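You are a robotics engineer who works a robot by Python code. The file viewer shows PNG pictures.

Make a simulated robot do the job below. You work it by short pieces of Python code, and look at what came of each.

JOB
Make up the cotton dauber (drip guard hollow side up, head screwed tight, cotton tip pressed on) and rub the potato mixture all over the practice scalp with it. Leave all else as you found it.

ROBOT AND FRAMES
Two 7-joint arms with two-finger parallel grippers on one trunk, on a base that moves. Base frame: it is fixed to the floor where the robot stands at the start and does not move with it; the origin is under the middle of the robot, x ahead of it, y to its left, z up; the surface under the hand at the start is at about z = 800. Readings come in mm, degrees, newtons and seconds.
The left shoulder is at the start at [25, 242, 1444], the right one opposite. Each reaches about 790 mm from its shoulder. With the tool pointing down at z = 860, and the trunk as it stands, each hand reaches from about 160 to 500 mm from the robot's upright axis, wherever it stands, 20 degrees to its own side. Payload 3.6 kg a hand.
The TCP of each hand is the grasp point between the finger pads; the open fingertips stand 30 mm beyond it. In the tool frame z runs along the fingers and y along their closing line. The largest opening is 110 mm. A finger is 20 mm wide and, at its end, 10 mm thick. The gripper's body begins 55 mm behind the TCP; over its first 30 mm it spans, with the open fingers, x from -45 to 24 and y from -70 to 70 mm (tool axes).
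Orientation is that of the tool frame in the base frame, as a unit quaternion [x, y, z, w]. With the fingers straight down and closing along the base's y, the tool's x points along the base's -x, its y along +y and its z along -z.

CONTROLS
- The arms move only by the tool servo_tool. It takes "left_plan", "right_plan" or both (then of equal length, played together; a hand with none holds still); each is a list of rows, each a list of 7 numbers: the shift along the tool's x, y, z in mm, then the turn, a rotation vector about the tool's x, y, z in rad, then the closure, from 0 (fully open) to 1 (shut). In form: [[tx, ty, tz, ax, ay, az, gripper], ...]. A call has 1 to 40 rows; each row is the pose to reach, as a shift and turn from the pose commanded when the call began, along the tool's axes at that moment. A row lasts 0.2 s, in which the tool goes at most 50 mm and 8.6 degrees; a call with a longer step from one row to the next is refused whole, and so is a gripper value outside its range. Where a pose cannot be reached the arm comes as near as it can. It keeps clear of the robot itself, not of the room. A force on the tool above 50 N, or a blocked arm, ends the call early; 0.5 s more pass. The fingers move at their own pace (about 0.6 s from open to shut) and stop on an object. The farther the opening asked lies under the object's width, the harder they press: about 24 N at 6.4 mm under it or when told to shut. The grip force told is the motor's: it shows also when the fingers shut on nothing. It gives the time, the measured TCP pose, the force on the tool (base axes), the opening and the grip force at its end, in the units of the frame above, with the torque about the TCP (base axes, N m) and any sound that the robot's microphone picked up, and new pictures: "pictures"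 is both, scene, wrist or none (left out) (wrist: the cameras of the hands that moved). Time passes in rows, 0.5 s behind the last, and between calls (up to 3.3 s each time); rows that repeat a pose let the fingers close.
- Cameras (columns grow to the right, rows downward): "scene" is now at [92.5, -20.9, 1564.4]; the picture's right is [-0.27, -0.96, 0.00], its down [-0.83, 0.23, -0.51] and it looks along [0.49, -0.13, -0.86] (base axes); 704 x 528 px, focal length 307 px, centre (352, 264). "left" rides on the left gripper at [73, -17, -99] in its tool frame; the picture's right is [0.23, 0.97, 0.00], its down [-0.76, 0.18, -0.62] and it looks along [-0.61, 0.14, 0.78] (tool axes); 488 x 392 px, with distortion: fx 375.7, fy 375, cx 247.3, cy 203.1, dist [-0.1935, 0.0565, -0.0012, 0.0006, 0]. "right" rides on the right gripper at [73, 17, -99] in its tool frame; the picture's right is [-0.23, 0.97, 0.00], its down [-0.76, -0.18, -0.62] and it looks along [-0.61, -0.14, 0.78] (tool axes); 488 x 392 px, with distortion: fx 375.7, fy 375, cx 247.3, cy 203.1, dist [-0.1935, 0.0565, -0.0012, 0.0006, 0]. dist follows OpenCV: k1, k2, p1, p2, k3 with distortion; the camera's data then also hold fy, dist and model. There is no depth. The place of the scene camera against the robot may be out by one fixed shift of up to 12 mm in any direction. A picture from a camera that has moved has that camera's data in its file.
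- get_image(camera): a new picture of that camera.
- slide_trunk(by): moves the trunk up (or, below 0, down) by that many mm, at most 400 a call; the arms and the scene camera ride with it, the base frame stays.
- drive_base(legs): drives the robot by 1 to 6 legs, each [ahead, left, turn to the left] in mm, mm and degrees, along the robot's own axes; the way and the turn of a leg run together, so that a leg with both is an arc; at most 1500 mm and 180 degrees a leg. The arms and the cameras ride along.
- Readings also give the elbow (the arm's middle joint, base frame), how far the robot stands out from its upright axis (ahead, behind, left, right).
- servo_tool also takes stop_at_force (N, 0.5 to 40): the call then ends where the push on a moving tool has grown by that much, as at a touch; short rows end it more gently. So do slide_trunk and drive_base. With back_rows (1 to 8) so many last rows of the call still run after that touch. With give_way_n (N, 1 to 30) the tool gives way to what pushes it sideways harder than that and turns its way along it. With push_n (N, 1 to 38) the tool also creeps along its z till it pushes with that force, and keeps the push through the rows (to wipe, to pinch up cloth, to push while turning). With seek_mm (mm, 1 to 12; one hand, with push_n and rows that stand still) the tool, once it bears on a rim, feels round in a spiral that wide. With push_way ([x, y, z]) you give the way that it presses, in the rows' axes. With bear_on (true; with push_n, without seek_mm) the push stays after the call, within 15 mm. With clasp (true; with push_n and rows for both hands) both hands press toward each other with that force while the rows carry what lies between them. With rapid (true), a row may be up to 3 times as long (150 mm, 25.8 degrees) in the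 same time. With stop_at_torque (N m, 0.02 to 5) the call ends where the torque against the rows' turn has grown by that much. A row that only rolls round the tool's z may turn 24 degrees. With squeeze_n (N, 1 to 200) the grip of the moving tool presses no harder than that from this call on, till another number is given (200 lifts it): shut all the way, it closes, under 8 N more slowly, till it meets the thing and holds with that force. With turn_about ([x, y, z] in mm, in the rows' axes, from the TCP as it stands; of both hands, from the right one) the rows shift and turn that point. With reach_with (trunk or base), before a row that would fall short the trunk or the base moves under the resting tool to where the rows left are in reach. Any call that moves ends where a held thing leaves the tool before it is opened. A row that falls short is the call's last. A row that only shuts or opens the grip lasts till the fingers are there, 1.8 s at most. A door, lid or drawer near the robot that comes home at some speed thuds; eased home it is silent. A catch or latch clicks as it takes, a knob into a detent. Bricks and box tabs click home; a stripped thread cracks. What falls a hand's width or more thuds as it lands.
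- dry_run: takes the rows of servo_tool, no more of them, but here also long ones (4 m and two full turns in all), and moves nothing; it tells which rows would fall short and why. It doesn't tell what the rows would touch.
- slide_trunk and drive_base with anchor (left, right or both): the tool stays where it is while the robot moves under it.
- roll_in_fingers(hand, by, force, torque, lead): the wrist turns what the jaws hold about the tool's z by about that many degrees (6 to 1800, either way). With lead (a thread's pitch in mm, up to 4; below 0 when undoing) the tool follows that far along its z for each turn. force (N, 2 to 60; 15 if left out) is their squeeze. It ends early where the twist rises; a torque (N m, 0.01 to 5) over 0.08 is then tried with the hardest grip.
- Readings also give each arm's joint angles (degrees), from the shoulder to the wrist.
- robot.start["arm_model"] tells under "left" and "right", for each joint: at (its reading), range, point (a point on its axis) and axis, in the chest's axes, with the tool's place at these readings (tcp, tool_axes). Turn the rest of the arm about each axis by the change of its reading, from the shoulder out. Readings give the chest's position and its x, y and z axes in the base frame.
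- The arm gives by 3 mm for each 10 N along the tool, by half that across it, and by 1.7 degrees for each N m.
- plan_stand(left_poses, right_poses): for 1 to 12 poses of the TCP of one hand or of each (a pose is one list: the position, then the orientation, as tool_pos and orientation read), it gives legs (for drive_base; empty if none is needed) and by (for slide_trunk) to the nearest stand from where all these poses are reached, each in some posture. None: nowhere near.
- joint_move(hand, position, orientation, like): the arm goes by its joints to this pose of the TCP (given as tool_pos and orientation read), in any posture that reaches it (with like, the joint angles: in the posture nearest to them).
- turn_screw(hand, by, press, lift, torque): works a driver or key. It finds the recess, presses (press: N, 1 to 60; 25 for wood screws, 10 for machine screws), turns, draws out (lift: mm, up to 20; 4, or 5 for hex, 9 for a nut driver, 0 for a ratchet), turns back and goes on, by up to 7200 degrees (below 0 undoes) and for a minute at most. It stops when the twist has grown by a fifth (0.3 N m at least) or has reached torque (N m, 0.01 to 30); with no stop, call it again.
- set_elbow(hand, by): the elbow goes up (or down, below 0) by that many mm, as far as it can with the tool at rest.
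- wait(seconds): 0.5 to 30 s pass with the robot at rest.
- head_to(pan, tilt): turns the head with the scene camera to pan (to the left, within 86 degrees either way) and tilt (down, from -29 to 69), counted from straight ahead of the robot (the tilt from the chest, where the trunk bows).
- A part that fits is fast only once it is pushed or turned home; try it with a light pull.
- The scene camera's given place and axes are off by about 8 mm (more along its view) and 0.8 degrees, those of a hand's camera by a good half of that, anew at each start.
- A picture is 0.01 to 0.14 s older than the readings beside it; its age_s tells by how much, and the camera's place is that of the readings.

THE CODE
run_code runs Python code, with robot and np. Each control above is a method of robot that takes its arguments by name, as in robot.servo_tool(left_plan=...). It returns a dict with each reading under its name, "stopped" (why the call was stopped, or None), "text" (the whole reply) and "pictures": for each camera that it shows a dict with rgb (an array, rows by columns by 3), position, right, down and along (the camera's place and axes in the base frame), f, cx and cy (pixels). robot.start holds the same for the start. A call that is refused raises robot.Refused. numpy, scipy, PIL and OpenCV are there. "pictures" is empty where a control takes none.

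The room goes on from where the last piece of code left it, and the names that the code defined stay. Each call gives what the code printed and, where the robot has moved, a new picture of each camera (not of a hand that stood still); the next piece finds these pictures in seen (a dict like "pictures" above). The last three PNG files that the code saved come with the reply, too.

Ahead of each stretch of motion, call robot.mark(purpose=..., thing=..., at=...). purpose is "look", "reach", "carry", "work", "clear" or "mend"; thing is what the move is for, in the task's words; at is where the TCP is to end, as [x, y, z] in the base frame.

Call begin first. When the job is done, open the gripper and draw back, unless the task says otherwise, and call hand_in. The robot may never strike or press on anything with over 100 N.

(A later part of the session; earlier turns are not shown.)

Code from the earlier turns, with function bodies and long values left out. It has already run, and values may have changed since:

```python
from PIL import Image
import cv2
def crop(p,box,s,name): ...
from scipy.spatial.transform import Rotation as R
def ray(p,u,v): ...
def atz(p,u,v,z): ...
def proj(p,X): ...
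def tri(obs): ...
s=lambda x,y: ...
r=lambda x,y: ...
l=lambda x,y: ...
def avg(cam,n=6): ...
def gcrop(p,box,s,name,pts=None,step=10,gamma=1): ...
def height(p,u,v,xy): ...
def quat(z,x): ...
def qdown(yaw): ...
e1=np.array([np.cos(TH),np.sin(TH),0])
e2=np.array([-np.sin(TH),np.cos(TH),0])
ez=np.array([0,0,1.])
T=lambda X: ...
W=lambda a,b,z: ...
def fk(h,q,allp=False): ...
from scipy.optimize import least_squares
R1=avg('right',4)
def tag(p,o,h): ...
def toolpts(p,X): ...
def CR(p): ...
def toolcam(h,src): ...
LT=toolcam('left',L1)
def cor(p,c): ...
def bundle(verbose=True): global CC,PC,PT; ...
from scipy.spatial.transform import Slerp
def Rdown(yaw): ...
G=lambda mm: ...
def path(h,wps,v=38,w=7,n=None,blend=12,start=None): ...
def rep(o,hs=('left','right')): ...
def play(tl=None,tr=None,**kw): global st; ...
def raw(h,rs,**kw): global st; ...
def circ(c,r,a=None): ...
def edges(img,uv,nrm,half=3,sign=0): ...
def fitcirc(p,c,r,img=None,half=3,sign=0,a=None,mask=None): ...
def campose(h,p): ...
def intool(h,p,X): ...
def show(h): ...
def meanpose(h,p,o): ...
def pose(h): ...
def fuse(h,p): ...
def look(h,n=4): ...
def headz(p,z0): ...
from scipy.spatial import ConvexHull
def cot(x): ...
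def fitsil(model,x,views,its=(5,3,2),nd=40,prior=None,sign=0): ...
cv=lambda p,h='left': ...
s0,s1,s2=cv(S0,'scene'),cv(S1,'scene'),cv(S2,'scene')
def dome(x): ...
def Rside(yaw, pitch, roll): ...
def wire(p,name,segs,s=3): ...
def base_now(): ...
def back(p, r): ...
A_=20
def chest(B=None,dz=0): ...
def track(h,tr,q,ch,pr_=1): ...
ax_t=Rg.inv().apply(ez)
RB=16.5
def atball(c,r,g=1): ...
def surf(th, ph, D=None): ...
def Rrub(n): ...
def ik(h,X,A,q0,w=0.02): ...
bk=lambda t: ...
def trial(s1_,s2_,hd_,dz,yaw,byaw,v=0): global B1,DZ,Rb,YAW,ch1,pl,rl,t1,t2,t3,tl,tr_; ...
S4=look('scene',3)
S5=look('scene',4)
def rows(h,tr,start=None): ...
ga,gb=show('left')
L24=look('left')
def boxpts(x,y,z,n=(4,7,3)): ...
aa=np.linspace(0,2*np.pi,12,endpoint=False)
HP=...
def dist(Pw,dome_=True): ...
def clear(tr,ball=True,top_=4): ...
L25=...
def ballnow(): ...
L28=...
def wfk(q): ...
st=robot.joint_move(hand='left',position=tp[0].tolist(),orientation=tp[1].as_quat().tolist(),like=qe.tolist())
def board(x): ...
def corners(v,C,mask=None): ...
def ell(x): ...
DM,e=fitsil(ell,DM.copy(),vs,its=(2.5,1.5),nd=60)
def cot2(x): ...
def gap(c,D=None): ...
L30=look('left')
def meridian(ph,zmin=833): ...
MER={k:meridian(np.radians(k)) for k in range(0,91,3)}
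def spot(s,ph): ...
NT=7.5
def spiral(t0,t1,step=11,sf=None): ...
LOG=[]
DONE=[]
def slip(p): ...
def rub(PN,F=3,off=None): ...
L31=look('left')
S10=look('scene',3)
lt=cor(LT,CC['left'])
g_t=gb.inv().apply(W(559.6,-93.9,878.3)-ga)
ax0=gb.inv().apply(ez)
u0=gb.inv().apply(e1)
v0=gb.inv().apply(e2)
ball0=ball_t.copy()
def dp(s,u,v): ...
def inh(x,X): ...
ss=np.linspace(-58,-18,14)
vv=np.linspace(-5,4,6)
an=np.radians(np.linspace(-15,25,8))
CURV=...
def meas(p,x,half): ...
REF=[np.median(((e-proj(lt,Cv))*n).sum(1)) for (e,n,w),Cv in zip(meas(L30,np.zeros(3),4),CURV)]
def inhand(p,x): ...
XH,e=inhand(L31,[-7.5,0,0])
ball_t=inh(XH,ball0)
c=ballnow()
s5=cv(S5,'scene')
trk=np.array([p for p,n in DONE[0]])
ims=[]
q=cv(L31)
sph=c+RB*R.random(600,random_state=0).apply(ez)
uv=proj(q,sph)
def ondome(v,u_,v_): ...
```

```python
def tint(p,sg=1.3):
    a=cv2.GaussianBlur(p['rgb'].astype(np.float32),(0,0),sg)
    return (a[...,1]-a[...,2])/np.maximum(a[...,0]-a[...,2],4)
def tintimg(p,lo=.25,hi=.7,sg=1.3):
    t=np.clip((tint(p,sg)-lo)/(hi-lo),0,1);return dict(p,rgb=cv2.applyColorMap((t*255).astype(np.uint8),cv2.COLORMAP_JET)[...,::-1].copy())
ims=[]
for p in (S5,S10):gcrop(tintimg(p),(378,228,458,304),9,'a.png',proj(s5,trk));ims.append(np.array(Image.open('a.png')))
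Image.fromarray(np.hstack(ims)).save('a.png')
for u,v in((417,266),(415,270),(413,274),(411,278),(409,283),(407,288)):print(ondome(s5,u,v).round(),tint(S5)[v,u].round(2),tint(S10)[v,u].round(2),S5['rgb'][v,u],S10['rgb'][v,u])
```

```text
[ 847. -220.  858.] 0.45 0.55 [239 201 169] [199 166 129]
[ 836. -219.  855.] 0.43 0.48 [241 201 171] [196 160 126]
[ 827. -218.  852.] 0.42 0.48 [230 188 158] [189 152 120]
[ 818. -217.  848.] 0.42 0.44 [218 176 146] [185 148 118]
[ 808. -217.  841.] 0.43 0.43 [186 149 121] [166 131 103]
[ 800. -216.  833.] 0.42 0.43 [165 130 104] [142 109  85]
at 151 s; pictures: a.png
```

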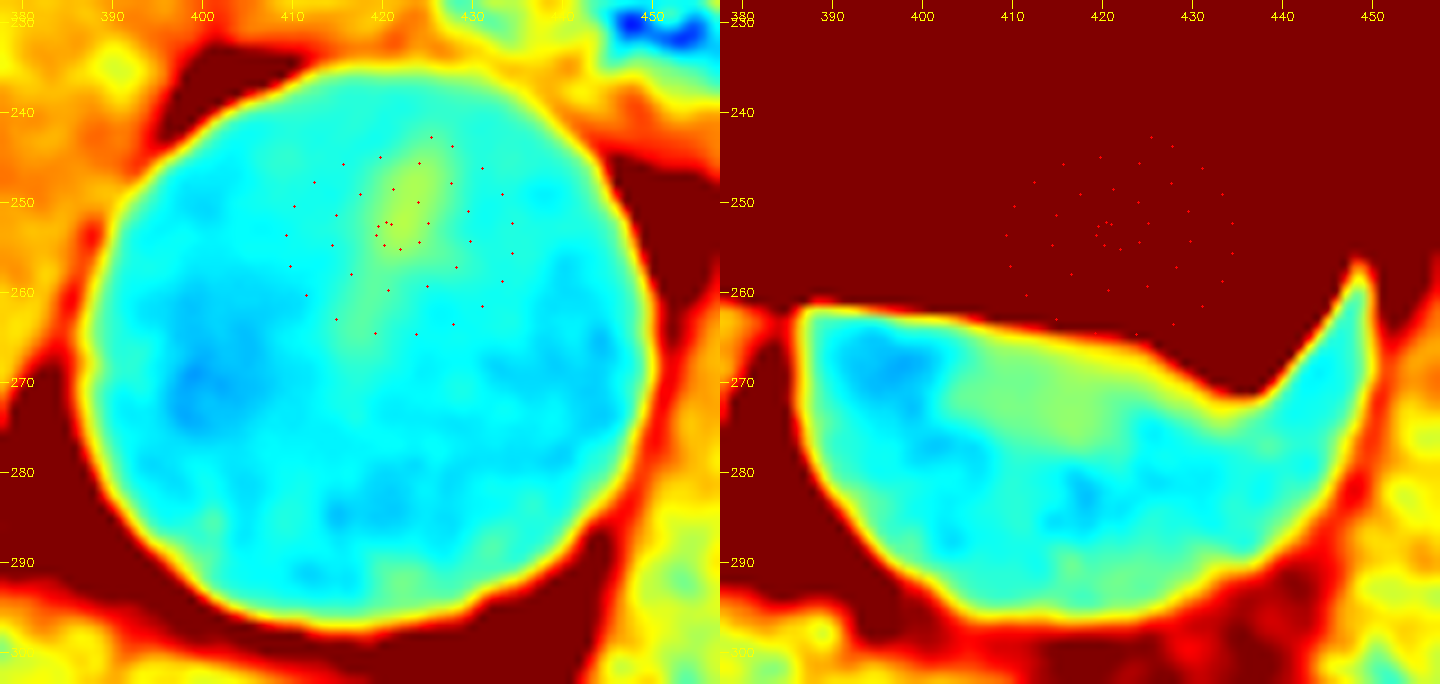

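```python
ball0=ball0-2*ax0;DM[5]+=.9
def sethand(x):
    global XH,ball_t,ax_t,Dt
    XH=np.array(x);ball_t=inh(XH,ball0);Ry=R.from_rotvec([0,np.radians(XH[0]),0]);ax_t=Ry.apply(ax0);f_=Ry.apply(u0)
    Dt=R.from_matrix(np.stack([f_,np.cross(-ax_t,f_),-ax_t],1));HP['guard']=inh(XH,dp(0*aa+32,22*np.cos(aa),22*np.sin(aa)))
sethand(XH)
MER={k:meridian(np.radians(k),834.5) for k in range(0,91,3)}
def Rd(yaw,pitch,roll):return R.from_euler('ZYX',[yaw-8,pitch,-roll],degrees=True)*Dt.inv()
def psi(ph):return np.interp(np.degrees(ph),[-215,-180,-135,-90,-45,0,45,90,135,170],[-74,-66,-38,-8,-4,-3,0,4,24,32])
def Rn(n,yaw):
    f=R.from_euler('z',yaw,degrees=True).apply(e1);l_=np.cross(ez,f)
    p=np.degrees(np.arcsin(n@f));p=42*np.tanh(p/42) if p>0 else p
    return Rd(yaw,max(p,10-(A_+XH[0])),32*(n@l_))
def polyl(SP,step=10.5):
    out=[]
    for A,B in zip(SP[:-1],SP[1:]):
        u=np.linspace(0,1,25);sp=np.array(A)+u[:,None]*(np.array(B)-A);PN=[spot(s,np.radians(ph)) for s,ph in sp]
        Cc=np.array([p+RB*n for p,n in PN]);Rs=[Rn(n,psi(np.radians(ph))) for (p,n),(s,ph) in zip(PN,sp)]
        L=np.r_[0,np.cumsum(np.maximum(np.linalg.norm(np.diff(Cc,axis=0),axis=1)/step,[np.degrees((x.inv()*y).magnitude())/6 for x,y in zip(Rs[:-1],Rs[1:])]))]
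        k=max(1,int(np.ceil(L[-1]-.3)))
        for t in np.interp(np.arange(1,k+1)/k*L[-1],L,u):out.append(tuple(np.array(A)+t*(np.array(B)-A)))
    return out
def mk(SP,g0):
    PN=[spot(s,np.radians(ph)) for s,ph in SP];Rs=[Rn(n,psi(np.radians(ph))) for (p,n),(s,ph) in zip(PN,SP)]
    return PN,Rs,[p+(RB+g0)*n for p,n in PN]
def rub(SP,F=3,go=True):
    a,b=pose('left');c=a+b.apply(ball_t);g0=gap(c)[0]
    PN,Rs,Cs=mk(SP,g0);prev=b;tr=[]
    for i,(r,cc) in enumerate(zip(Rs,Cs)):
        v=(r*prev.inv()).as_rotvec();m=np.degrees(np.linalg.norm(v));lim=min(3+1.5*i,7.5)
        prev=R.from_rotvec(v*min(1,lim/max(m,1e-6)))*prev;tr.append(atball(cc,prev))
    nm=np.mean([n for p,n in PN],0);nm/=np.linalg.norm(nm)
    dr=robot.dry_run(left_plan=rows('left',tr))['text']
    print(len(tr),'rows; first step',np.linalg.norm(Cs[0]-c).round(1),'g0',round(g0,1),'angle',np.degrees(np.arccos(min(n@nm for p,n in PN))).round(),dr);clear(tr,False,3)
    if not(go and dr.startswith('every')):return
    play(tl=tr,push_n=F,push_way=[float(x) for x in b.inv().apply(-nm)])
    global LL
    LL=look('left',3);x,e=min([inhand(LL,XH+[d,0,0]) for d in(0,-5,5,-10,10)],key=lambda t:t[1]);print('in hand',x,e);sethand(x)
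    c=ballnow();g,n,_=gap(c);Fv=np.array(st['left_contact_force']);LOG.append((c,Fv));DONE.append(PN)
    print('gap',round(g,2),'Fn',round(Fv@n,1),'Ft',np.linalg.norm(Fv-n*(Fv@n)).round(1),'elbow',T(np.array(st['left_elbow'])))
far=polyl([(.36,0),(.5,-38),(.56,42),(.74,42),(.76,-40),(.96,-40),(.97,40)],11.5)
print(len(far));rub(far[:40],go=False)
```

```text
33
33 rows; first step 10.5 g0 -1.5 angle 43.0 every row is in reach
[(('body', 'bowl2'), (36.9, 32)), (('guard', 'board'), (41.1, 32)), (('guard', 'dome'), (41.1, 32))]
at 151 s; pictures: scene
```

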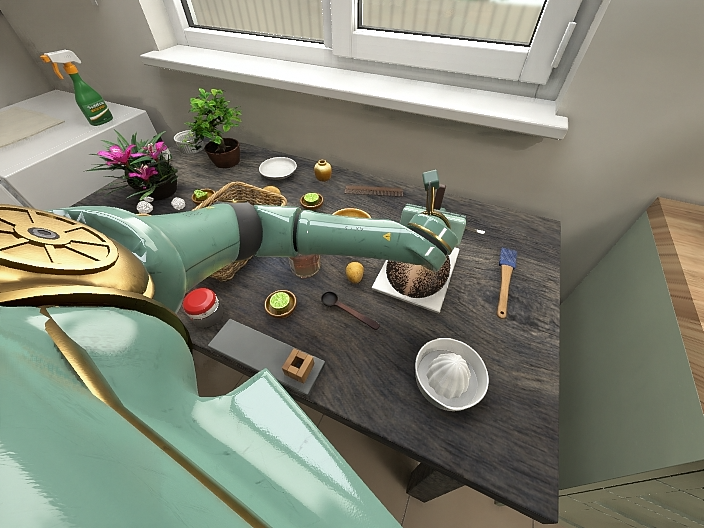

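```python
far=polyl([(.36,0),(.5,-38),(.56,42),(.74,42),(.76,-40),(.96,-40),(.97,40)],9.8);print(len(far))
rub(far[:40]);S11=look('scene',3)
ims=[]
for p in (S11,tintimg(S11)):gcrop(p,(378,228,458,304),9,'a.png');ims.append(np.array(Image.open('a.png')))
Image.fromarray(np.hstack(ims)).save('a.png')
```

```text
38
38 rows; first step 10.5 g0 -1.5 angle 44.0 every row is in reach
[(('body', 'bowl2'), (36.9, 37)), (('guard', 'board'), (41.1, 37)), (('guard', 'dome'), (41.1, 37))]
t 158.8 stopped None
left T [ 975.98 -137.81  898.5 ] z [ 74.15  -7.85 -66.64] x [0.65 0.34 0.68] F [-0.6, -0.6, -0.1] M [-0.01, -0.02, -0.02] open 15.2 23.9 q [51.2, 50.5, -57.9, 85.1, 38.7, -59.3, -80.4]
  > left joints allow a turn about the tool's z of: [140.0, -360.0]
in hand [-26.95   2.03  -1.22] 0.22
ball [ 938.18 -159.99  850.13]
gap -1.82 Fn -0.7 Ft 0.5 elbow [ 624.26   72.69 1074.7 ]
at 159 s; pictures: scene, left, a.png
```

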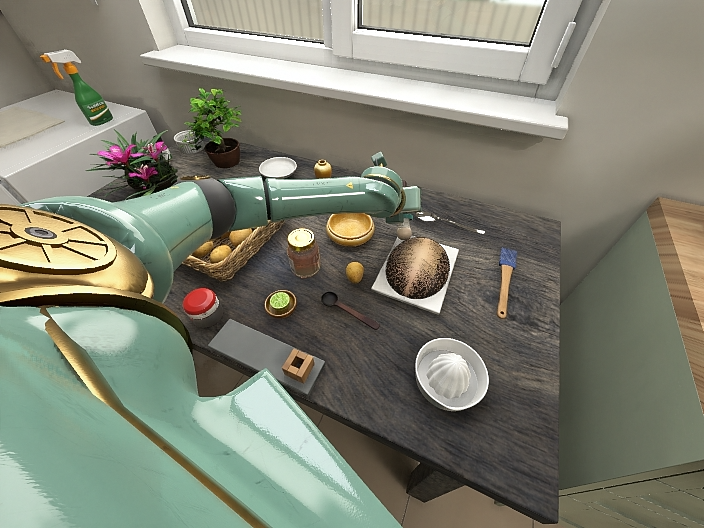

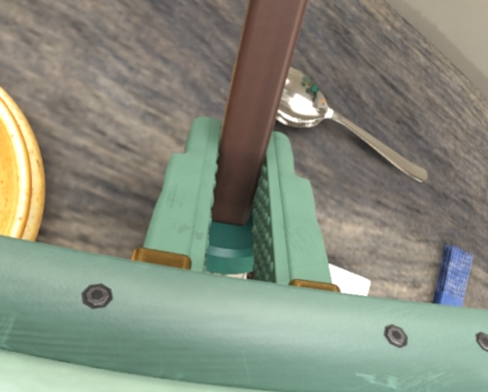

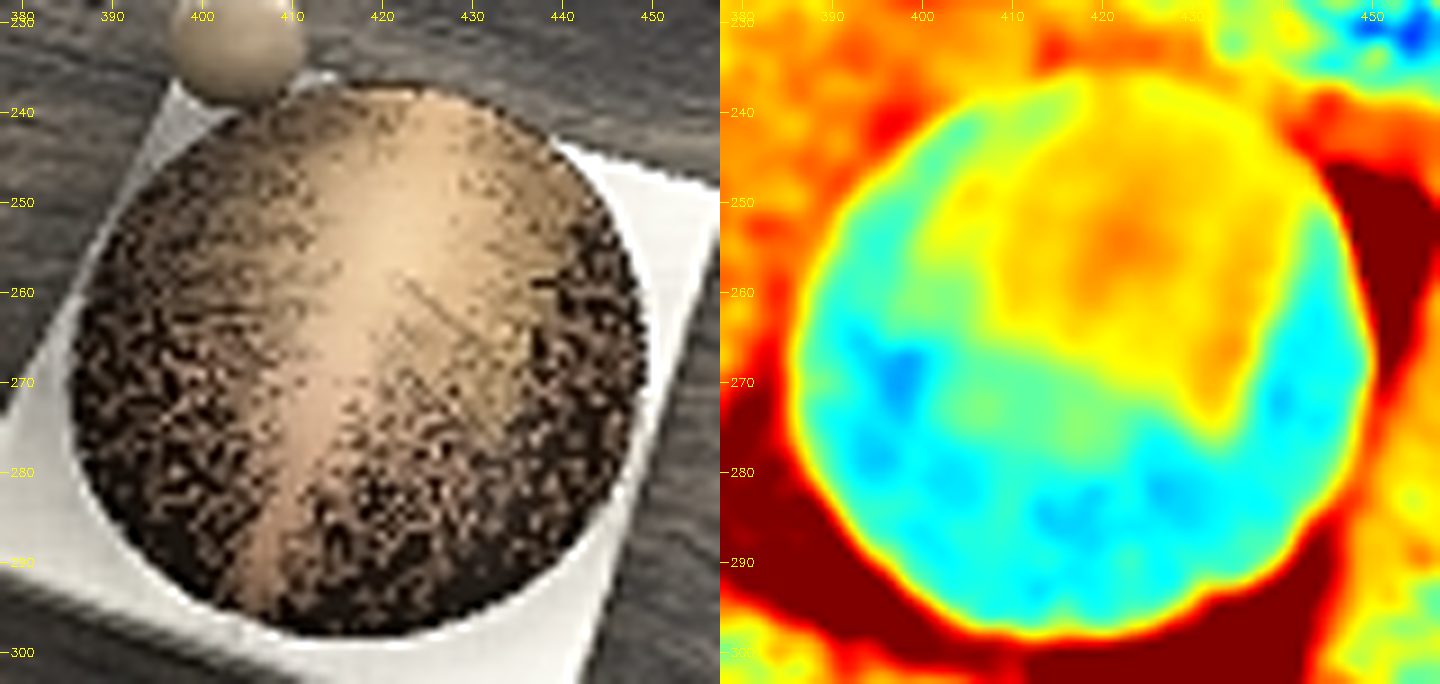

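```python
def sv(p):
    v=dict(cv(S5,'scene'));v['rgb']=p['rgb'];return v
def align(p):
    m=np.zeros(p['rgb'].shape[:2],np.uint8);m[330:420,405:500]=255;m[240:325,490:525]=255;m[90:145,400:575]=255;m[190:500,545:700]=255
    g=lambda a:cv2.GaussianBlur(a['rgb'].mean(2).astype(np.float32),(0,0),1)
    return cv2.findTransformECC(g(S5),g(p),np.eye(2,3,dtype=np.float32),cv2.MOTION_TRANSLATION,(3,50,1e-5),m,1)[1][:,2]
def sv(p):
    v=dict(cv(S5,'scene'));v['rgb']=p['rgb'];d=align(p);v['cx']+=d[0];v['cy']+=d[1];return v
C=board([884.3,-217.3,100.2,76,0,813.8])
for p in (S5,S10,S11):
    v=sv(p);d=corners(v,C);print(align(p),{k:T(atz(v,*u,813.8))[:2].round(1) for k,u in d.items()})
a,b=pose('left');c=a+b.apply(ball_t);v=sv(S11)
sph=c+RB*R.random(600,random_state=0).apply(ez);uv=proj(v,sph)
gcrop(S11,(365,165,465,320),7,'a.png',np.vstack([uv[ConvexHull(uv).vertices],proj(v,a+b.apply(HP['guard'])),proj(v,a+b.apply(inh(XH,dp(np.linspace(-62.5,0,8),np.zeros(8),np.zeros(8))))),proj(v,C)]))
gcrop(LL,(195,0,325,290),4,'b.png',proj(lt,inh(XH,np.vstack(CURV))))
```

```text
[-0. -0.] {'sNL': array([ 784.9, -141.9]), 'sNR': array([ 784.9, -293.5]), 'sFR': array([ 985.1, -293.6]), 'sFL': array([ 984.9, -141.2])}
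[0.08 0.02] {'sNL': array([ 785.1, -141. ])}
[ 0.11 -0.06] {'sNR': array([ 781.6, -293.4]), 'sFR': array([ 982.6, -291.9])}
at 159 s; pictures: a.png, b.png
```

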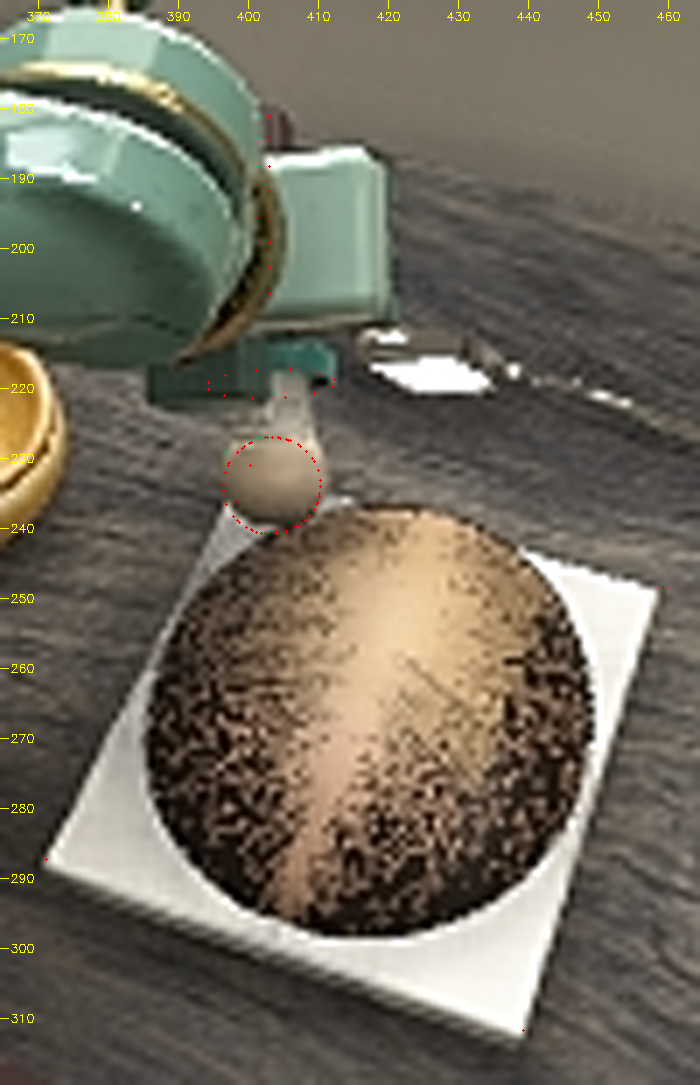

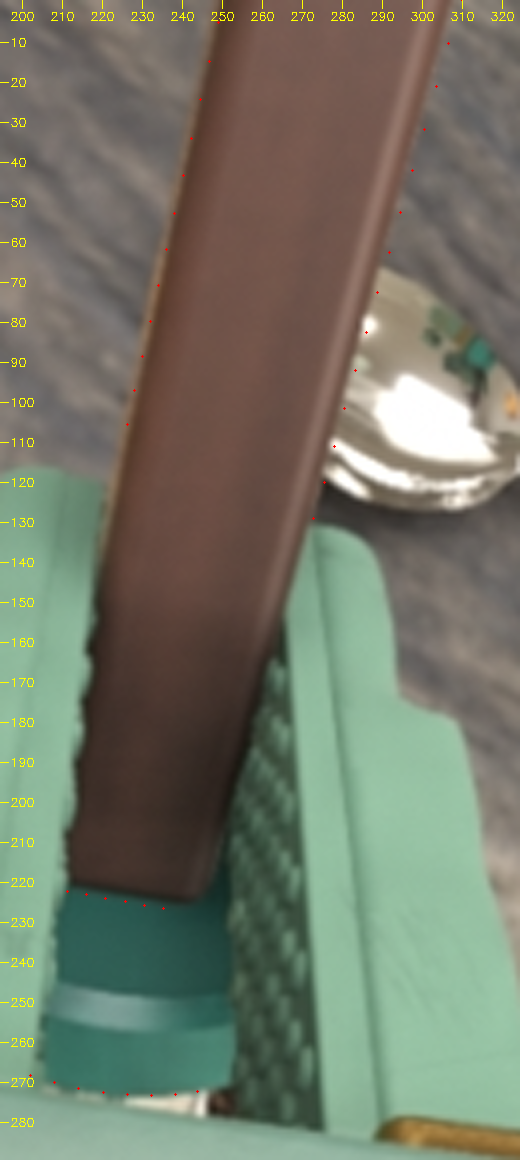

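```python
DM[:2]+=[-3.4,0.9];top=surf(0,0)[0]
R0_=Rside(0,1,0);c=ballnow();g,n,_=gap(c)
robot.mark(purpose="mend",thing="cotton dauber",at=atball(top+[0,0,RB-9],R0_)[0].tolist())
a,b=pose('left');mid=Slerp([0,1],R.concatenate([b,R0_]))
tm=path('left',[atball(c+14*n,mid(.1)),atball(W(912,-185,890),mid(.55)),atball(top+[0,0,RB+9],R0_)],v=25,blend=5)
clear(tm,top_=5);dr=robot.dry_run(left_plan=rows('left',tm))['text'];print(dr)
if dr.startswith('every'):
    play(tl=tm);ballnow()
    play(tl=path('left',[atball(top+[0,0,RB-10],R0_)],v=2.5),stop_at_force=2)
    c=ballnow();print(gap(c)[0]);LL=look('left');print(inhand(LL,XH));print(T(np.array(st['left_elbow'])))
    S12=look('scene',3);v=sv(S12);uv=proj(v,c+RB*R.random(600,random_state=0).apply(ez));gcrop(S12,(365,185,465,320),6,'a.png',uv[ConvexHull(uv).vertices])
```

```text
ball [ 938.18 -159.99  850.13]
[(('ball', 'dome'), (5.5, 0)), (('ball', 'board'), (26.4, 0)), (('body', 'bowl2'), (37.5, 0)), (('ball', 'table'), (38.9, 0)), (('guard', 'dome'), (46.0, 0))]
every row is in reach
t 161.2 stopped None
left T [ 875.63 -215.63  955.2 ] z [99.99  0.36 -1.66] x [0.02 0.01 1.  ] F [-0.5, -0.3, -0.8] M [0.02, 0.01, -0.01] open 15.2 23.8 q [36.3, 42.5, -62.5, 104.8, -19.5, -88.2, -56.9]
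  > left joints allow a turn about the tool's z of: [180.0, -260.0]
ball [ 880.36 -215.93  890.21]
t 163.0 stopped stopped in row 7 (left hand): the force on the tool changed by as much as was asked; the commanded pose now lies on the row's line, as far along as the tool got
left T [ 875.56 -216.55  944.9 ] z [99.98  0.08 -1.94] x [0.02 0.01 1.  ] F [-0.5, -0.5, -0.5] M [0.03, 0.0, 0.02] open 15.2 24.3 q [36.0, 41.8, -62.9, 103.0, -20.7, -87.4, -55.9]
  > left joints allow a turn about the tool's z of: [180.0, -260.0]
  > stopped in row 7 (left hand): the force on the tool changed by as much as was asked; the commanded pose now lies on the row's line, as far along as the tool got
ball [ 880.64 -216.26  879.9 ]
0.8447693764297526
(array([-25.39,   1.85,  -1.35]), np.float64(0.16))
[ 586.51   46.68 1010.3 ]
at 163 s; pictures: scene, left, a.png
```

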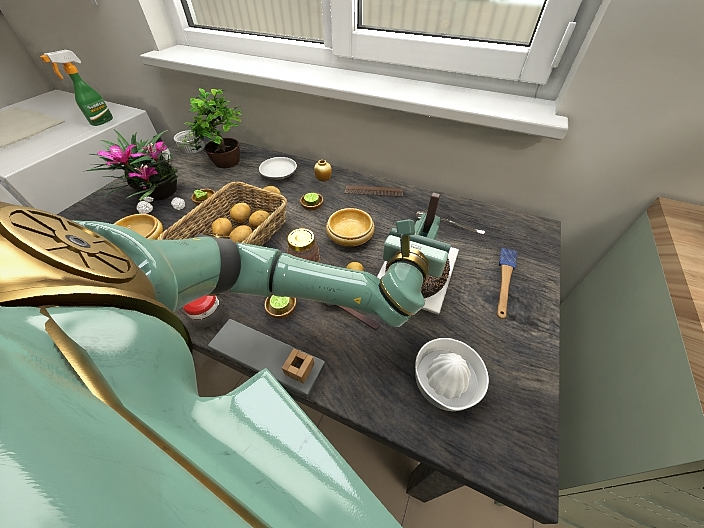

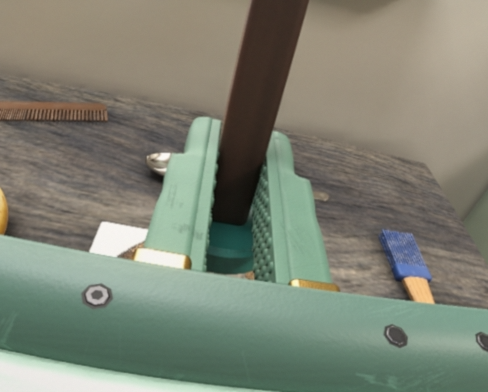

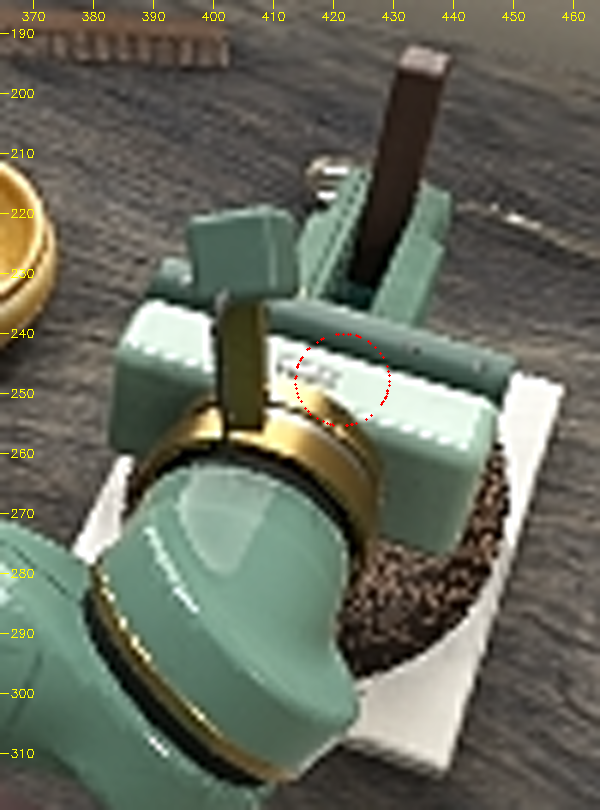

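```python
z_touch=pose('left')[0][2]
rs=[[-x,0,-z,0,0,0,1] for x,z in((.5,0),(1,.5),(2,2),(3.5,4),(5,6),(6.5,7.5),(8,8),(9.5,8),(11,8),(12.5,8),(14,8),(15,8),(16,8))]
raw('left',rs,squeeze_n=3,stop_at_force=12)
a,b=show('left');print('sank',z_touch-a[2]);LL=look('left');S13=look('scene',3)
gcrop(LL,(175,0,325,290),3,'a.png',proj(lt,inh([-20,11,-1],np.vstack(CURV))),gamma=.7);gcrop(S13,(385,185,465,290),8,'b.png')
```

```text
t 166.5 stopped stopped in row 13 (left hand): the force on the tool changed by as much as was asked; the commanded pose now lies on the row's line, as far along as the tool got
left T [ 867.3  -217.41  935.2 ] z [99.99  0.08 -1.11] x [0.01 0.   1.  ] F [-1.8, -0.1, 2.7] M [-0.01, 0.05, -0.03] open 16.0 4.2 q [34.4, 41.2, -63.3, 102.4, -22.9, -88.1, -54.5]
  > left joints allow a turn about the tool's z of: [180.0, -270.0]
  > stopped in row 13 (left hand): the force on the tool changed by as much as was asked; the commanded pose now lies on the row's line, as far along as the tool got
left pose [ 867.81 -216.97  935.4 ] z [57.3   0.09 -0.59] x [0.01 0.   1.  ]
sank 9.42949026026804
at 166 s; pictures: scene, left, a.png, b.png
```

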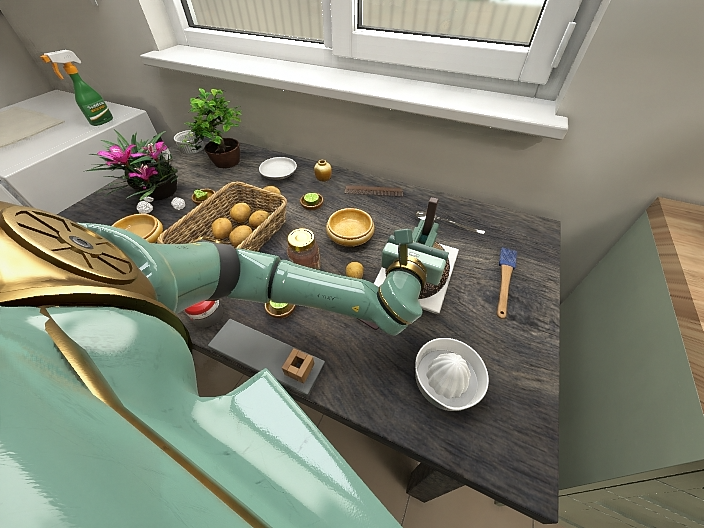

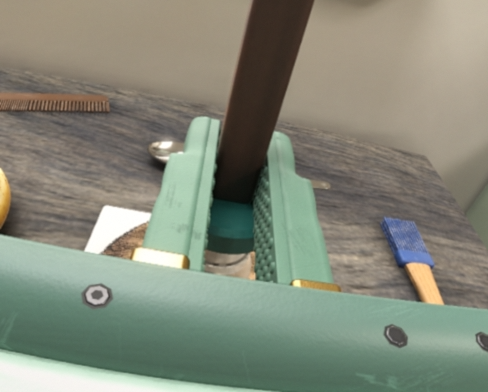

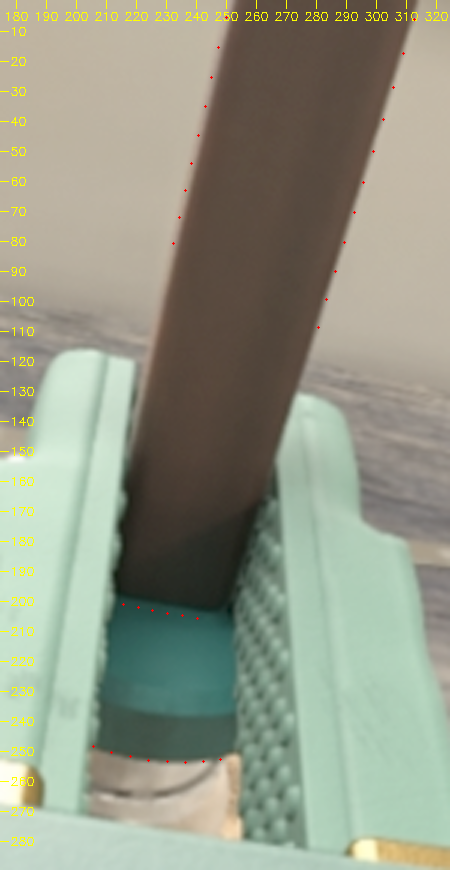

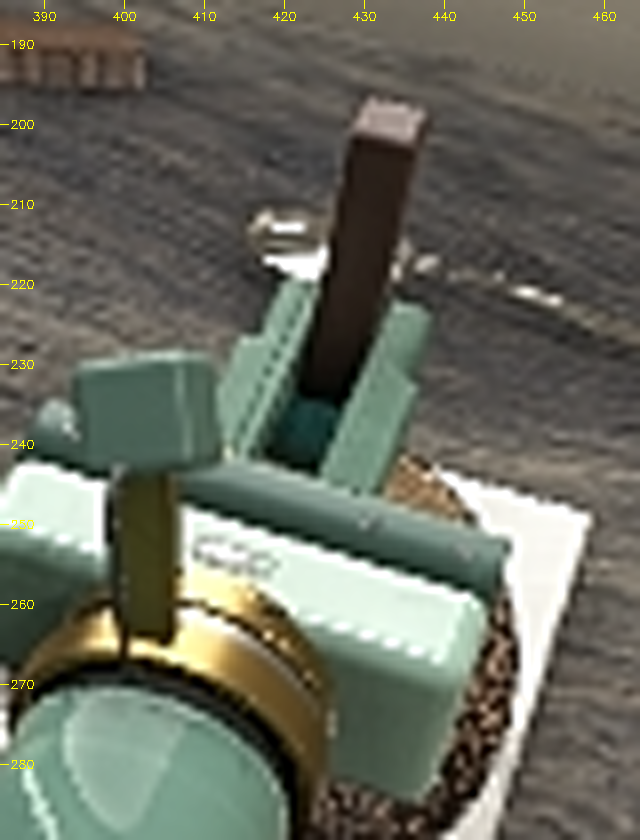

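```python
raw('left',[[0,0,0,0,0,0,1]],squeeze_n=200)
L32=look('left')
def inhand(p,x):
    x=np.array(x,float)
    for half in (6,4,3):
        m=meas(p,x,half)
        f=lambda y:np.concatenate([wt*(((e-proj(lt,inh(y,Cv)))*n).sum(1)-r_)[w>1.5] for (e,n,w),Cv,r_,wt in zip(m,CURV,REF,(.1,.6,1,1,1))]+[[(y[1]-11.1+.3*abs(y[0]+20))*1.5,y[2]*.1]])
        o=least_squares(f,x,loss='soft_l1',f_scale=.7);x=o.x
    return x,np.median(np.abs(o.fun)).round(2)
x,e=inhand(L32,[-20,11,0]);print(x,e);sethand(x);c=ballnow();print(gap(c))
HP['fing']=boxpts((-10,10),(-18,18),(-55,30),(2,3,6));HP['body']=boxpts((-45,24),(-70,70),(-100,-55),(3,15,4))
HP['head']=inh(XH,dp(0*aa+48,13*np.cos(aa),13*np.sin(aa)))
def psi(ph):return np.interp(np.degrees(ph),[-215,-180,-135,-90,-45,0,45,90,135,180,215],[-22,-20,-16,-6,-4,-3,0,4,10,8,0])
def Rn(n,yaw):
    f=R.from_euler('z',yaw,degrees=True).apply(e1);l_=np.cross(ez,f);nf=n@f
    return Rd(yaw,21+10*nf+6*nf*nf,20*(n@l_))
for ph in range(-180,181,30):
    PN,Rs,Cs=mk([(s,ph) for s in(.4,.6,.8,1)],-1);print(ph,end=' ');clear([atball(c_,r) for c_,r in zip(Cs,Rs)],False,3)
```

```text
t 167.0 stopped None
left T [ 867.34 -217.    935.3 ] z [99.98 -0.05 -1.82] x [0.02 0.   1.  ] F [0.4, -0.6, 3.5] M [-0.09, -0.03, -0.02] open 15.1 24.2 q [34.4, 41.4, -63.2, 102.8, -22.2, -88.0, -54.9]
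  > left_mean force: [-0.2, -1.02, 2.36]
  > right_mean force: [-0.33, -0.49, 0.19]
  > left joints allow a turn about the tool's z of: [180.0, -270.0]
[-19.75  11.97  -1.78] 0.17
ball [ 880.68 -216.47  879.18]
(np.float64(0.12470652666672422), array([-0.,  0.,  1.]), array([0.  , 2.14]))
-180 [(('head', 'dome'), (11.5, 3)), (('guard', 'dome'), (15.7, 3)), (('body', 'juicer'), (21.5, 3))]
-150 [(('body', 'juicer'), (0.0, 3)), (('head', 'dome'), (15.6, 3)), (('guard', 'dome'), (22.0, 3))]
-120 [(('body', 'juicer'), (1.3, 3)), (('head', 'dome'), (19.1, 3)), (('wrist', 'juicer'), (26.6, 3))]
-90 [(('head', 'dome'), (21.6, 3)), (('body', 'dome'), (31.3, 3)), (('guard', 'dome'), (31.7, 3))]
-60 [(('head', 'dome'), (24.0, 3)), (('body', 'dome'), (25.8, 3)), (('head', 'board'), (32.4, 3))]
-30 [(('body', 'dome'), (25.5, 3)), (('head', 'dome'), (26.0, 3)), (('head', 'board'), (30.8, 3))]
0 [(('body', 'dome'), (26.4, 3)), (('head', 'dome'), (26.7, 3)), (('head', 'board'), (33.5, 3))]
30 [(('body', 'bowl2'), (25.6, 3)), (('body', 'dome'), (25.6, 3)), (('head', 'dome'), (25.6, 3))]
60 [(('body', 'bowl2'), (19.8, 3)), (('head', 'dome'), (23.7, 3)), (('body', 'dome'), (26.4, 3))]
90 [(('body', 'potato'), (10.3, 3)), (('fing', 'bowl2'), (21.2, 3)), (('head', 'dome'), (21.4, 3))]
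120 [(('head', 'dome'), (18.4, 3)), (('head', 'potato'), (18.9, 3)), (('guard', 'potato'), (22.9, 3))]
150 [(('head', 'dome'), (14.1, 3)), (('guard', 'dome'), (19.7, 3)), (('fing', 'dome'), (27.3, 3))]
180 [(('head', 'dome'), (10.4, 3)), (('guard', 'dome'), (13.9, 3)), (('body', 'juicer'), (17.8, 3))]
at 167 s; pictures: scene, left
```

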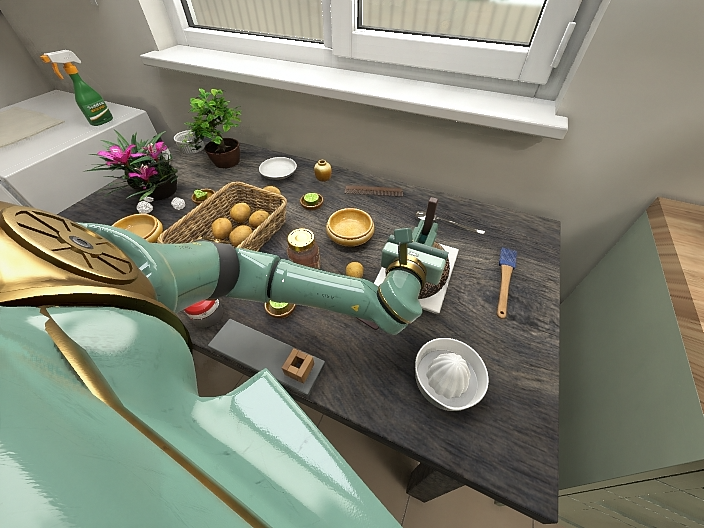

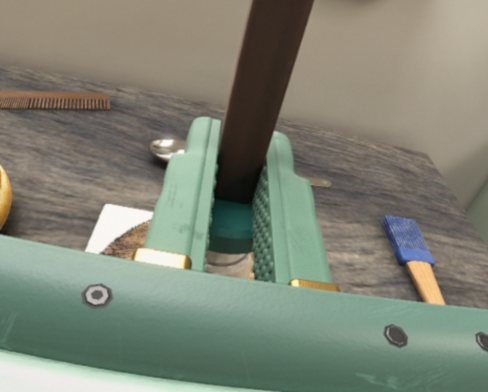

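```python
HP['wrist']=np.vstack([np.c_[r_*np.cos(aa),r_*np.sin(aa),0*aa+z] for z,r_ in((-120,48),(-160,65),(-190,75),(-230,70))])
def psi(ph):return np.interp(np.degrees(ph),[0,45,90,135,165,195,225,255,285,315],[-3,2,6,3,-8,-24,-30,-20,-10,-6],period=360)
def Rn(n,yaw):
    f=R.from_euler('z',yaw,degrees=True).apply(e1);l_=np.cross(ez,f);nf=n@f
    return Rd(yaw,28+8*nf+3*nf*nf,11*(n@l_))
for ph in range(0,360,30):
    PN,Rs,Cs=mk([(s,ph) for s in(.4,.6,.8,1)],-1);print(ph,end=' ');clear([atball(c_,r) for c_,r in zip(Cs,Rs)],False,4)
def unwrap(v,img=None,N=380):
    g=np.linspace(1,-1,N);Y,X=np.meshgrid(g*1.0,g);r_=np.hypot(X,Y);th=np.clip(r_,0,1)*np.pi/2;ph=np.arctan2(Y,X)
    u=np.stack([np.sin(th)*np.cos(ph),np.sin(th)*np.sin(ph),np.cos(th)],-1);M=np.stack([e1,e2,ez]);Pw=(DM[:3]+DM[3:]*u)@M;n=(u/DM[3:])@M;n/=np.linalg.norm(n,axis=-1,keepdims=True)
    d=v['position']-Pw;vis=((d*n).sum(-1)/np.linalg.norm(d,axis=-1)>.15)&(r_<=1)
    uv=proj(v,Pw.reshape(-1,3)).reshape(N,N,2).astype(np.float32);o=cv2.remap(v['rgb'] if img is None else img,uv[...,0],uv[...,1],cv2.INTER_CUBIC);o[~vis]=60;return o
v=sv(S11);Image.fromarray(np.hstack([unwrap(v,N=560),unwrap(v,tintimg(S11,.35,.65,1)['rgb'],560)])).save('a.png')
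```

```text
0 [(('head', 'dome'), (27.4, 3)), (('body', 'dome'), (29.1, 3)), (('head', 'board'), (32.8, 3)), (('guard', 'dome'), (40.9, 3))]
30 [(('head', 'dome'), (25.2, 3)), (('body', 'dome'), (27.4, 3)), (('head', 'board'), (29.8, 3)), (('body', 'bowl2'), (32.9, 3))]
60 [(('head', 'dome'), (21.6, 3)), (('body', 'bowl2'), (25.3, 3)), (('body', 'dome'), (25.9, 3)), (('head', 'board'), (31.1, 3))]
90 [(('head', 'dome'), (18.3, 3)), (('fing', 'bowl2'), (24.1, 3)), (('guard', 'bowl2'), (25.2, 3)), (('guard', 'dome'), (25.9, 3))]
120 [(('head', 'dome'), (13.8, 3)), (('guard', 'dome'), (19.1, 3)), (('head', 'potato'), (23.4, 3)), (('fing', 'dome'), (25.0, 3))]
150 [(('head', 'dome'), (9.3, 3)), (('guard', 'dome'), (11.7, 3)), (('fing', 'dome'), (18.9, 3)), (('head', 'board'), (34.1, 3))]
180 [(('head', 'dome'), (8.6, 3)), (('guard', 'dome'), (10.5, 3)), (('fing', 'dome'), (19.0, 3)), (('body', 'juicer'), (23.2, 3))]
210 [(('body', 'juicer'), (8.4, 3)), (('head', 'dome'), (13.5, 3)), (('guard', 'dome'), (18.8, 3)), (('fing', 'dome'), (24.4, 3))]
240 [(('head', 'dome'), (17.4, 3)), (('body', 'juicer'), (21.2, 3)), (('guard', 'dome'), (24.4, 3)), (('fing', 'dome'), (32.0, 3))]
270 [(('head', 'dome'), (19.6, 3)), (('body', 'dome'), (27.5, 3)), (('guard', 'dome'), (28.4, 3)), (('head', 'board'), (34.2, 3))]
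300 [(('head', 'dome'), (22.4, 3)), (('body', 'dome'), (25.5, 3)), (('head', 'board'), (30.8, 3)), (('guard', 'dome'), (32.6, 3))]
330 [(('head', 'dome'), (25.7, 3)), (('body', 'dome'), (27.6, 3)), (('head', 'board'), (29.6, 3)), (('guard', 'dome'), (38.0, 3))]
at 167 s; pictures: a.png
```

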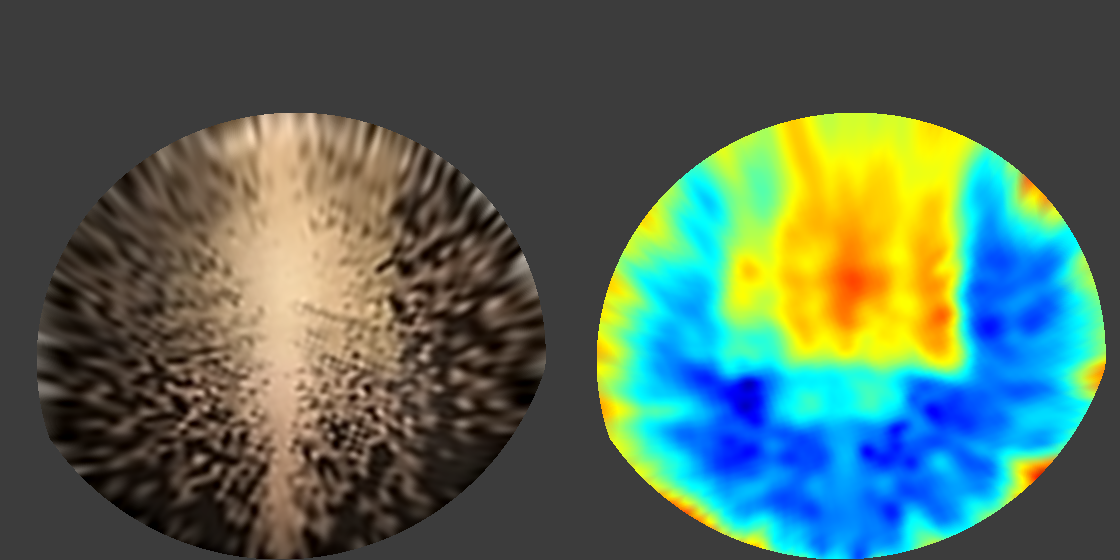

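```python
print('juicer cone',T(tri([(s2,391,241),(s5,454.5,363.5),(cv(S4,'scene'),440,389)])[0]),'rim',T(tri([(s2,390.3,249),(s5,451.3,371),(cv(R1,'right'),240,73)])[0]))
def psi(ph):return np.interp(np.degrees(ph),[0,45,90,135,165,195,225,255,285,315],[-3,2,6,2,-12,-31,-36,-22,-10,-6],period=360)
def zig(p0,n,d=9,lo=.42,hi=.97,up=False):return [((lo if (i%2==0)!=up else hi),p0+d*i) for i in range(n+1)]
BP=np.array([880.8,-216.6,.45])
def findboard(p):
    global BP
    v=sv(p);Cb=board([BP[0],BP[1],100.2,76,BP[2],813.8]);E=[];K=[]
    for k in range(4):
        A,B=Cb[k],Cb[(k+1)%4];u=np.linspace(.03,.97,40);X=A+u[:,None]*(B-A)
        uv=proj(v,X);d=proj(v,X+.01*(B-A))-uv;n=np.c_[d[:,1],-d[:,0]];n/=np.linalg.norm(n,axis=1)[:,None];n*=np.sign((uv-proj(v,np.mean(Cb,0)))[0]@n[0])
        e,w=edges(v['rgb'].astype(float),uv,n,4,-1);px=lambda q:np.array([v['rgb'][int(y),int(x)].astype(float) for x,y in q.round()])
        i_,o_=px(e-1.7*n),px(e+4*n);ok=(w>40)&(i_.min(1)>150)&(np.ptp(i_,axis=1)<22)&(np.ptp(o_,axis=1)<28)&(o_[:,1]-o_[:,0]<6)
        E+=[T(atz(v,*q,813.8))[:2]-[.7,-.2] for q in e[ok]];K+=[k]*ok.sum()
    E=np.array(E);K=np.array(K)
    def f(x):
        an=np.radians(x[2]);l_=(E-x[:2])@np.array([[np.cos(an),-np.sin(an)],[np.sin(an),np.cos(an)]])
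        return np.r_[np.choose(K,[-l_[:,0]-100.2,-l_[:,1]-76,l_[:,0]-100.2,l_[:,1]-76]),(x-BP)*.3]
    if len(K)>5:BP=least_squares(f,BP,loss='soft_l1',f_scale=.5).x;DM[:2]=BP[:2]
    print('board',BP,np.bincount(K.astype(int),minlength=4))
def view():
    global SS
    SS=look('scene',3);findboard(SS);v=sv(SS)
    gcrop(SS,(365,215,465,315),4,'a.png');Image.fromarray(np.hstack([np.array(Image.open('a.png')),unwrap(v,N=400),unwrap(v,tintimg(SS,.35,.65,1)['rgb'],400)])).save('a.png')
findboard(S11);findboard(S13)
robot.mark(purpose="work",thing="practice scalp",at=atball(spot(.7,np.pi/2)[0],Rn(ez,0))[0].tolist())
SP=polyl([(0,45)]+zig(45,6),11);print(len(SP))
rub(SP[:40],F=2.5);view()
```

```text
juicer cone [ 652.89 -335.2   880.74] rim [ 656.58 -338.69  838.65]
board [ 880.6  -216.43    0.4 ] [39 40 11 16]
board [ 880.75 -216.31    0.34] [ 6 40 11 11]
40
40 rows; first step 10.8 g0 0.1 angle 32.0 every row is in reach
[(('head', 'dome'), (20.3, 33)), (('fing', 'bowl2'), (26.5, 33)), (('guard', 'bowl2'), (26.6, 33))]
t 169.5 stopped stopped in row 11 (left hand): the held thing left the tool; the commanded pose is now the measured one
left T [ 949.18 -154.81  892.7 ] z [ 83.29   2.86 -55.26] x [0.54 0.18 0.82] F [0.2, 0.1, 0.0] M [0.01, 0.01, -0.02] open 0.2 18.3 q [44.0, 46.6, -55.3, 91.4, 20.9, -70.0, -74.8]
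  > left joints allow a turn about the tool's z of: [150.0, -230.0]
  > heard: thud
  > stopped in row 11 (left hand): the held thing left the tool; the commanded pose is now the measured one
in hand [-5.06  6.7   2.97] 0.4
ball [ 947.99 -163.2   824.6 ]
gap -11.02 Fn 0.2 Ft 0.1 elbow [ 611.31   64.2  1047.4 ]
board [ 880.48 -216.7     0.43] [37 38 12 21]
at 170 s; pictures: scene, left, a.png
```

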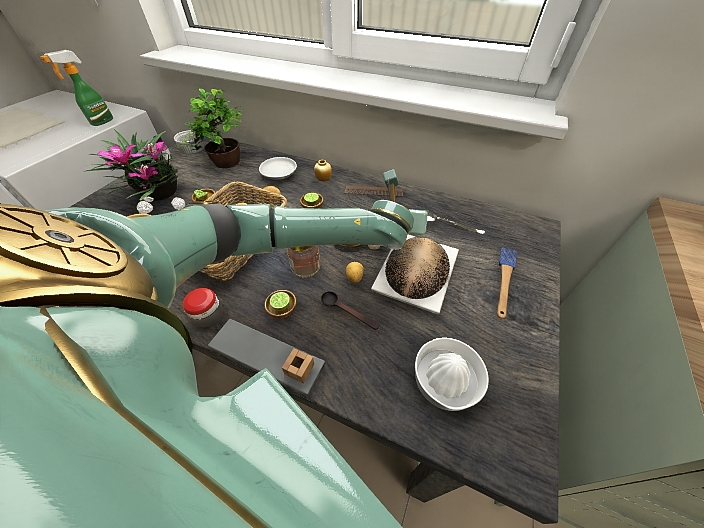

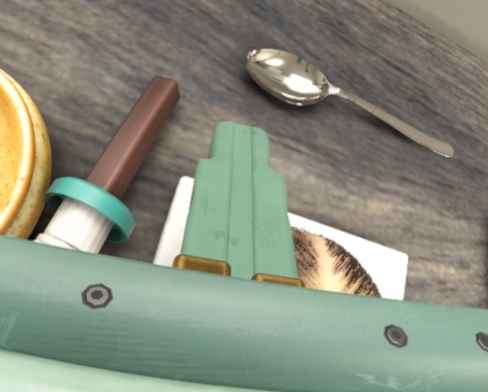

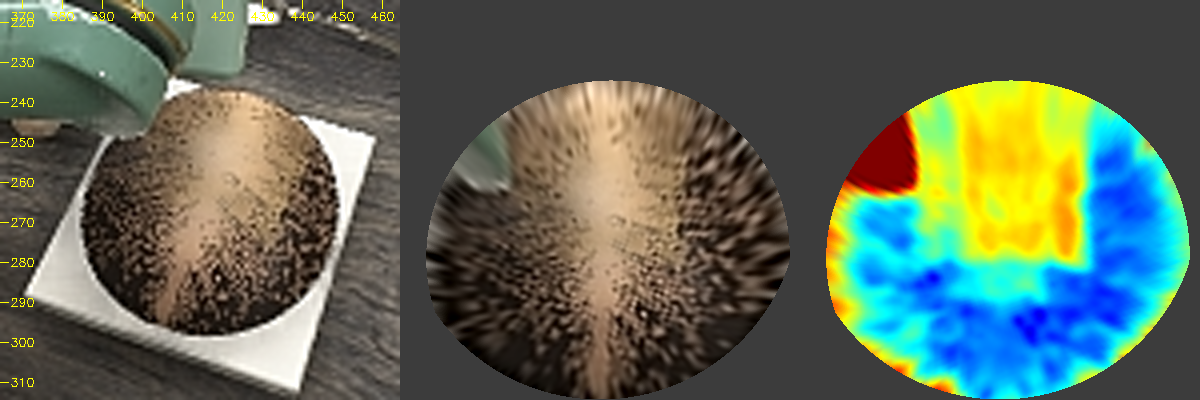

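```python
L33=look('left',5);q=cv(L33)
def frame(x):
    r=R.from_euler('ZYX',[x[3]-8,-x[4],x[5] if len(x)>5 else 0],degrees=True).as_matrix();return W(*x[:3]),r[:,0],r[:,1],r[:,2]
def ring(x,s,r_,n=48):
    o,a_,u,v=frame(x);t=np.linspace(0,2*np.pi,n,endpoint=False);return o+(s-27)*a_+r_*(np.outer(np.cos(t),u)+np.outer(np.sin(t),v))
def wiref(x):
    o,a_,u,v=frame(x)
    return np.vstack([ring(x,23.5,22),ring(x,31.7,22),ring(x,48.6,12.8,24),ring(x,66,16.5,24),[o+(s-27)*a_+7.4*(i*u+j*v) for i in(-1,1) for j in(-1,1) for s in np.linspace(-62.5,21,15)]])
g_=T(atz(q,91,209,823));print(g_,[T(atz(q,166,85,z)) for z in(809,822,835)])
xw=np.array([*g_,178,-8,0])
gcrop(L33,(10,50,230,270),5,'a.png',proj(q,wiref(xw)),gamma=.8)
gcrop(SS,(335,200,415,270),8,'b.png',proj(sv(SS),wiref(xw)))
```

```text
[ 943.7  -102.97  823.  ] [array([1032.01, -112.98,  809.  ]), array([1023.59, -114.2 ,  822.  ]), array([1015.17, -115.43,  835.  ])]
at 170 s; pictures: a.png, b.png
```

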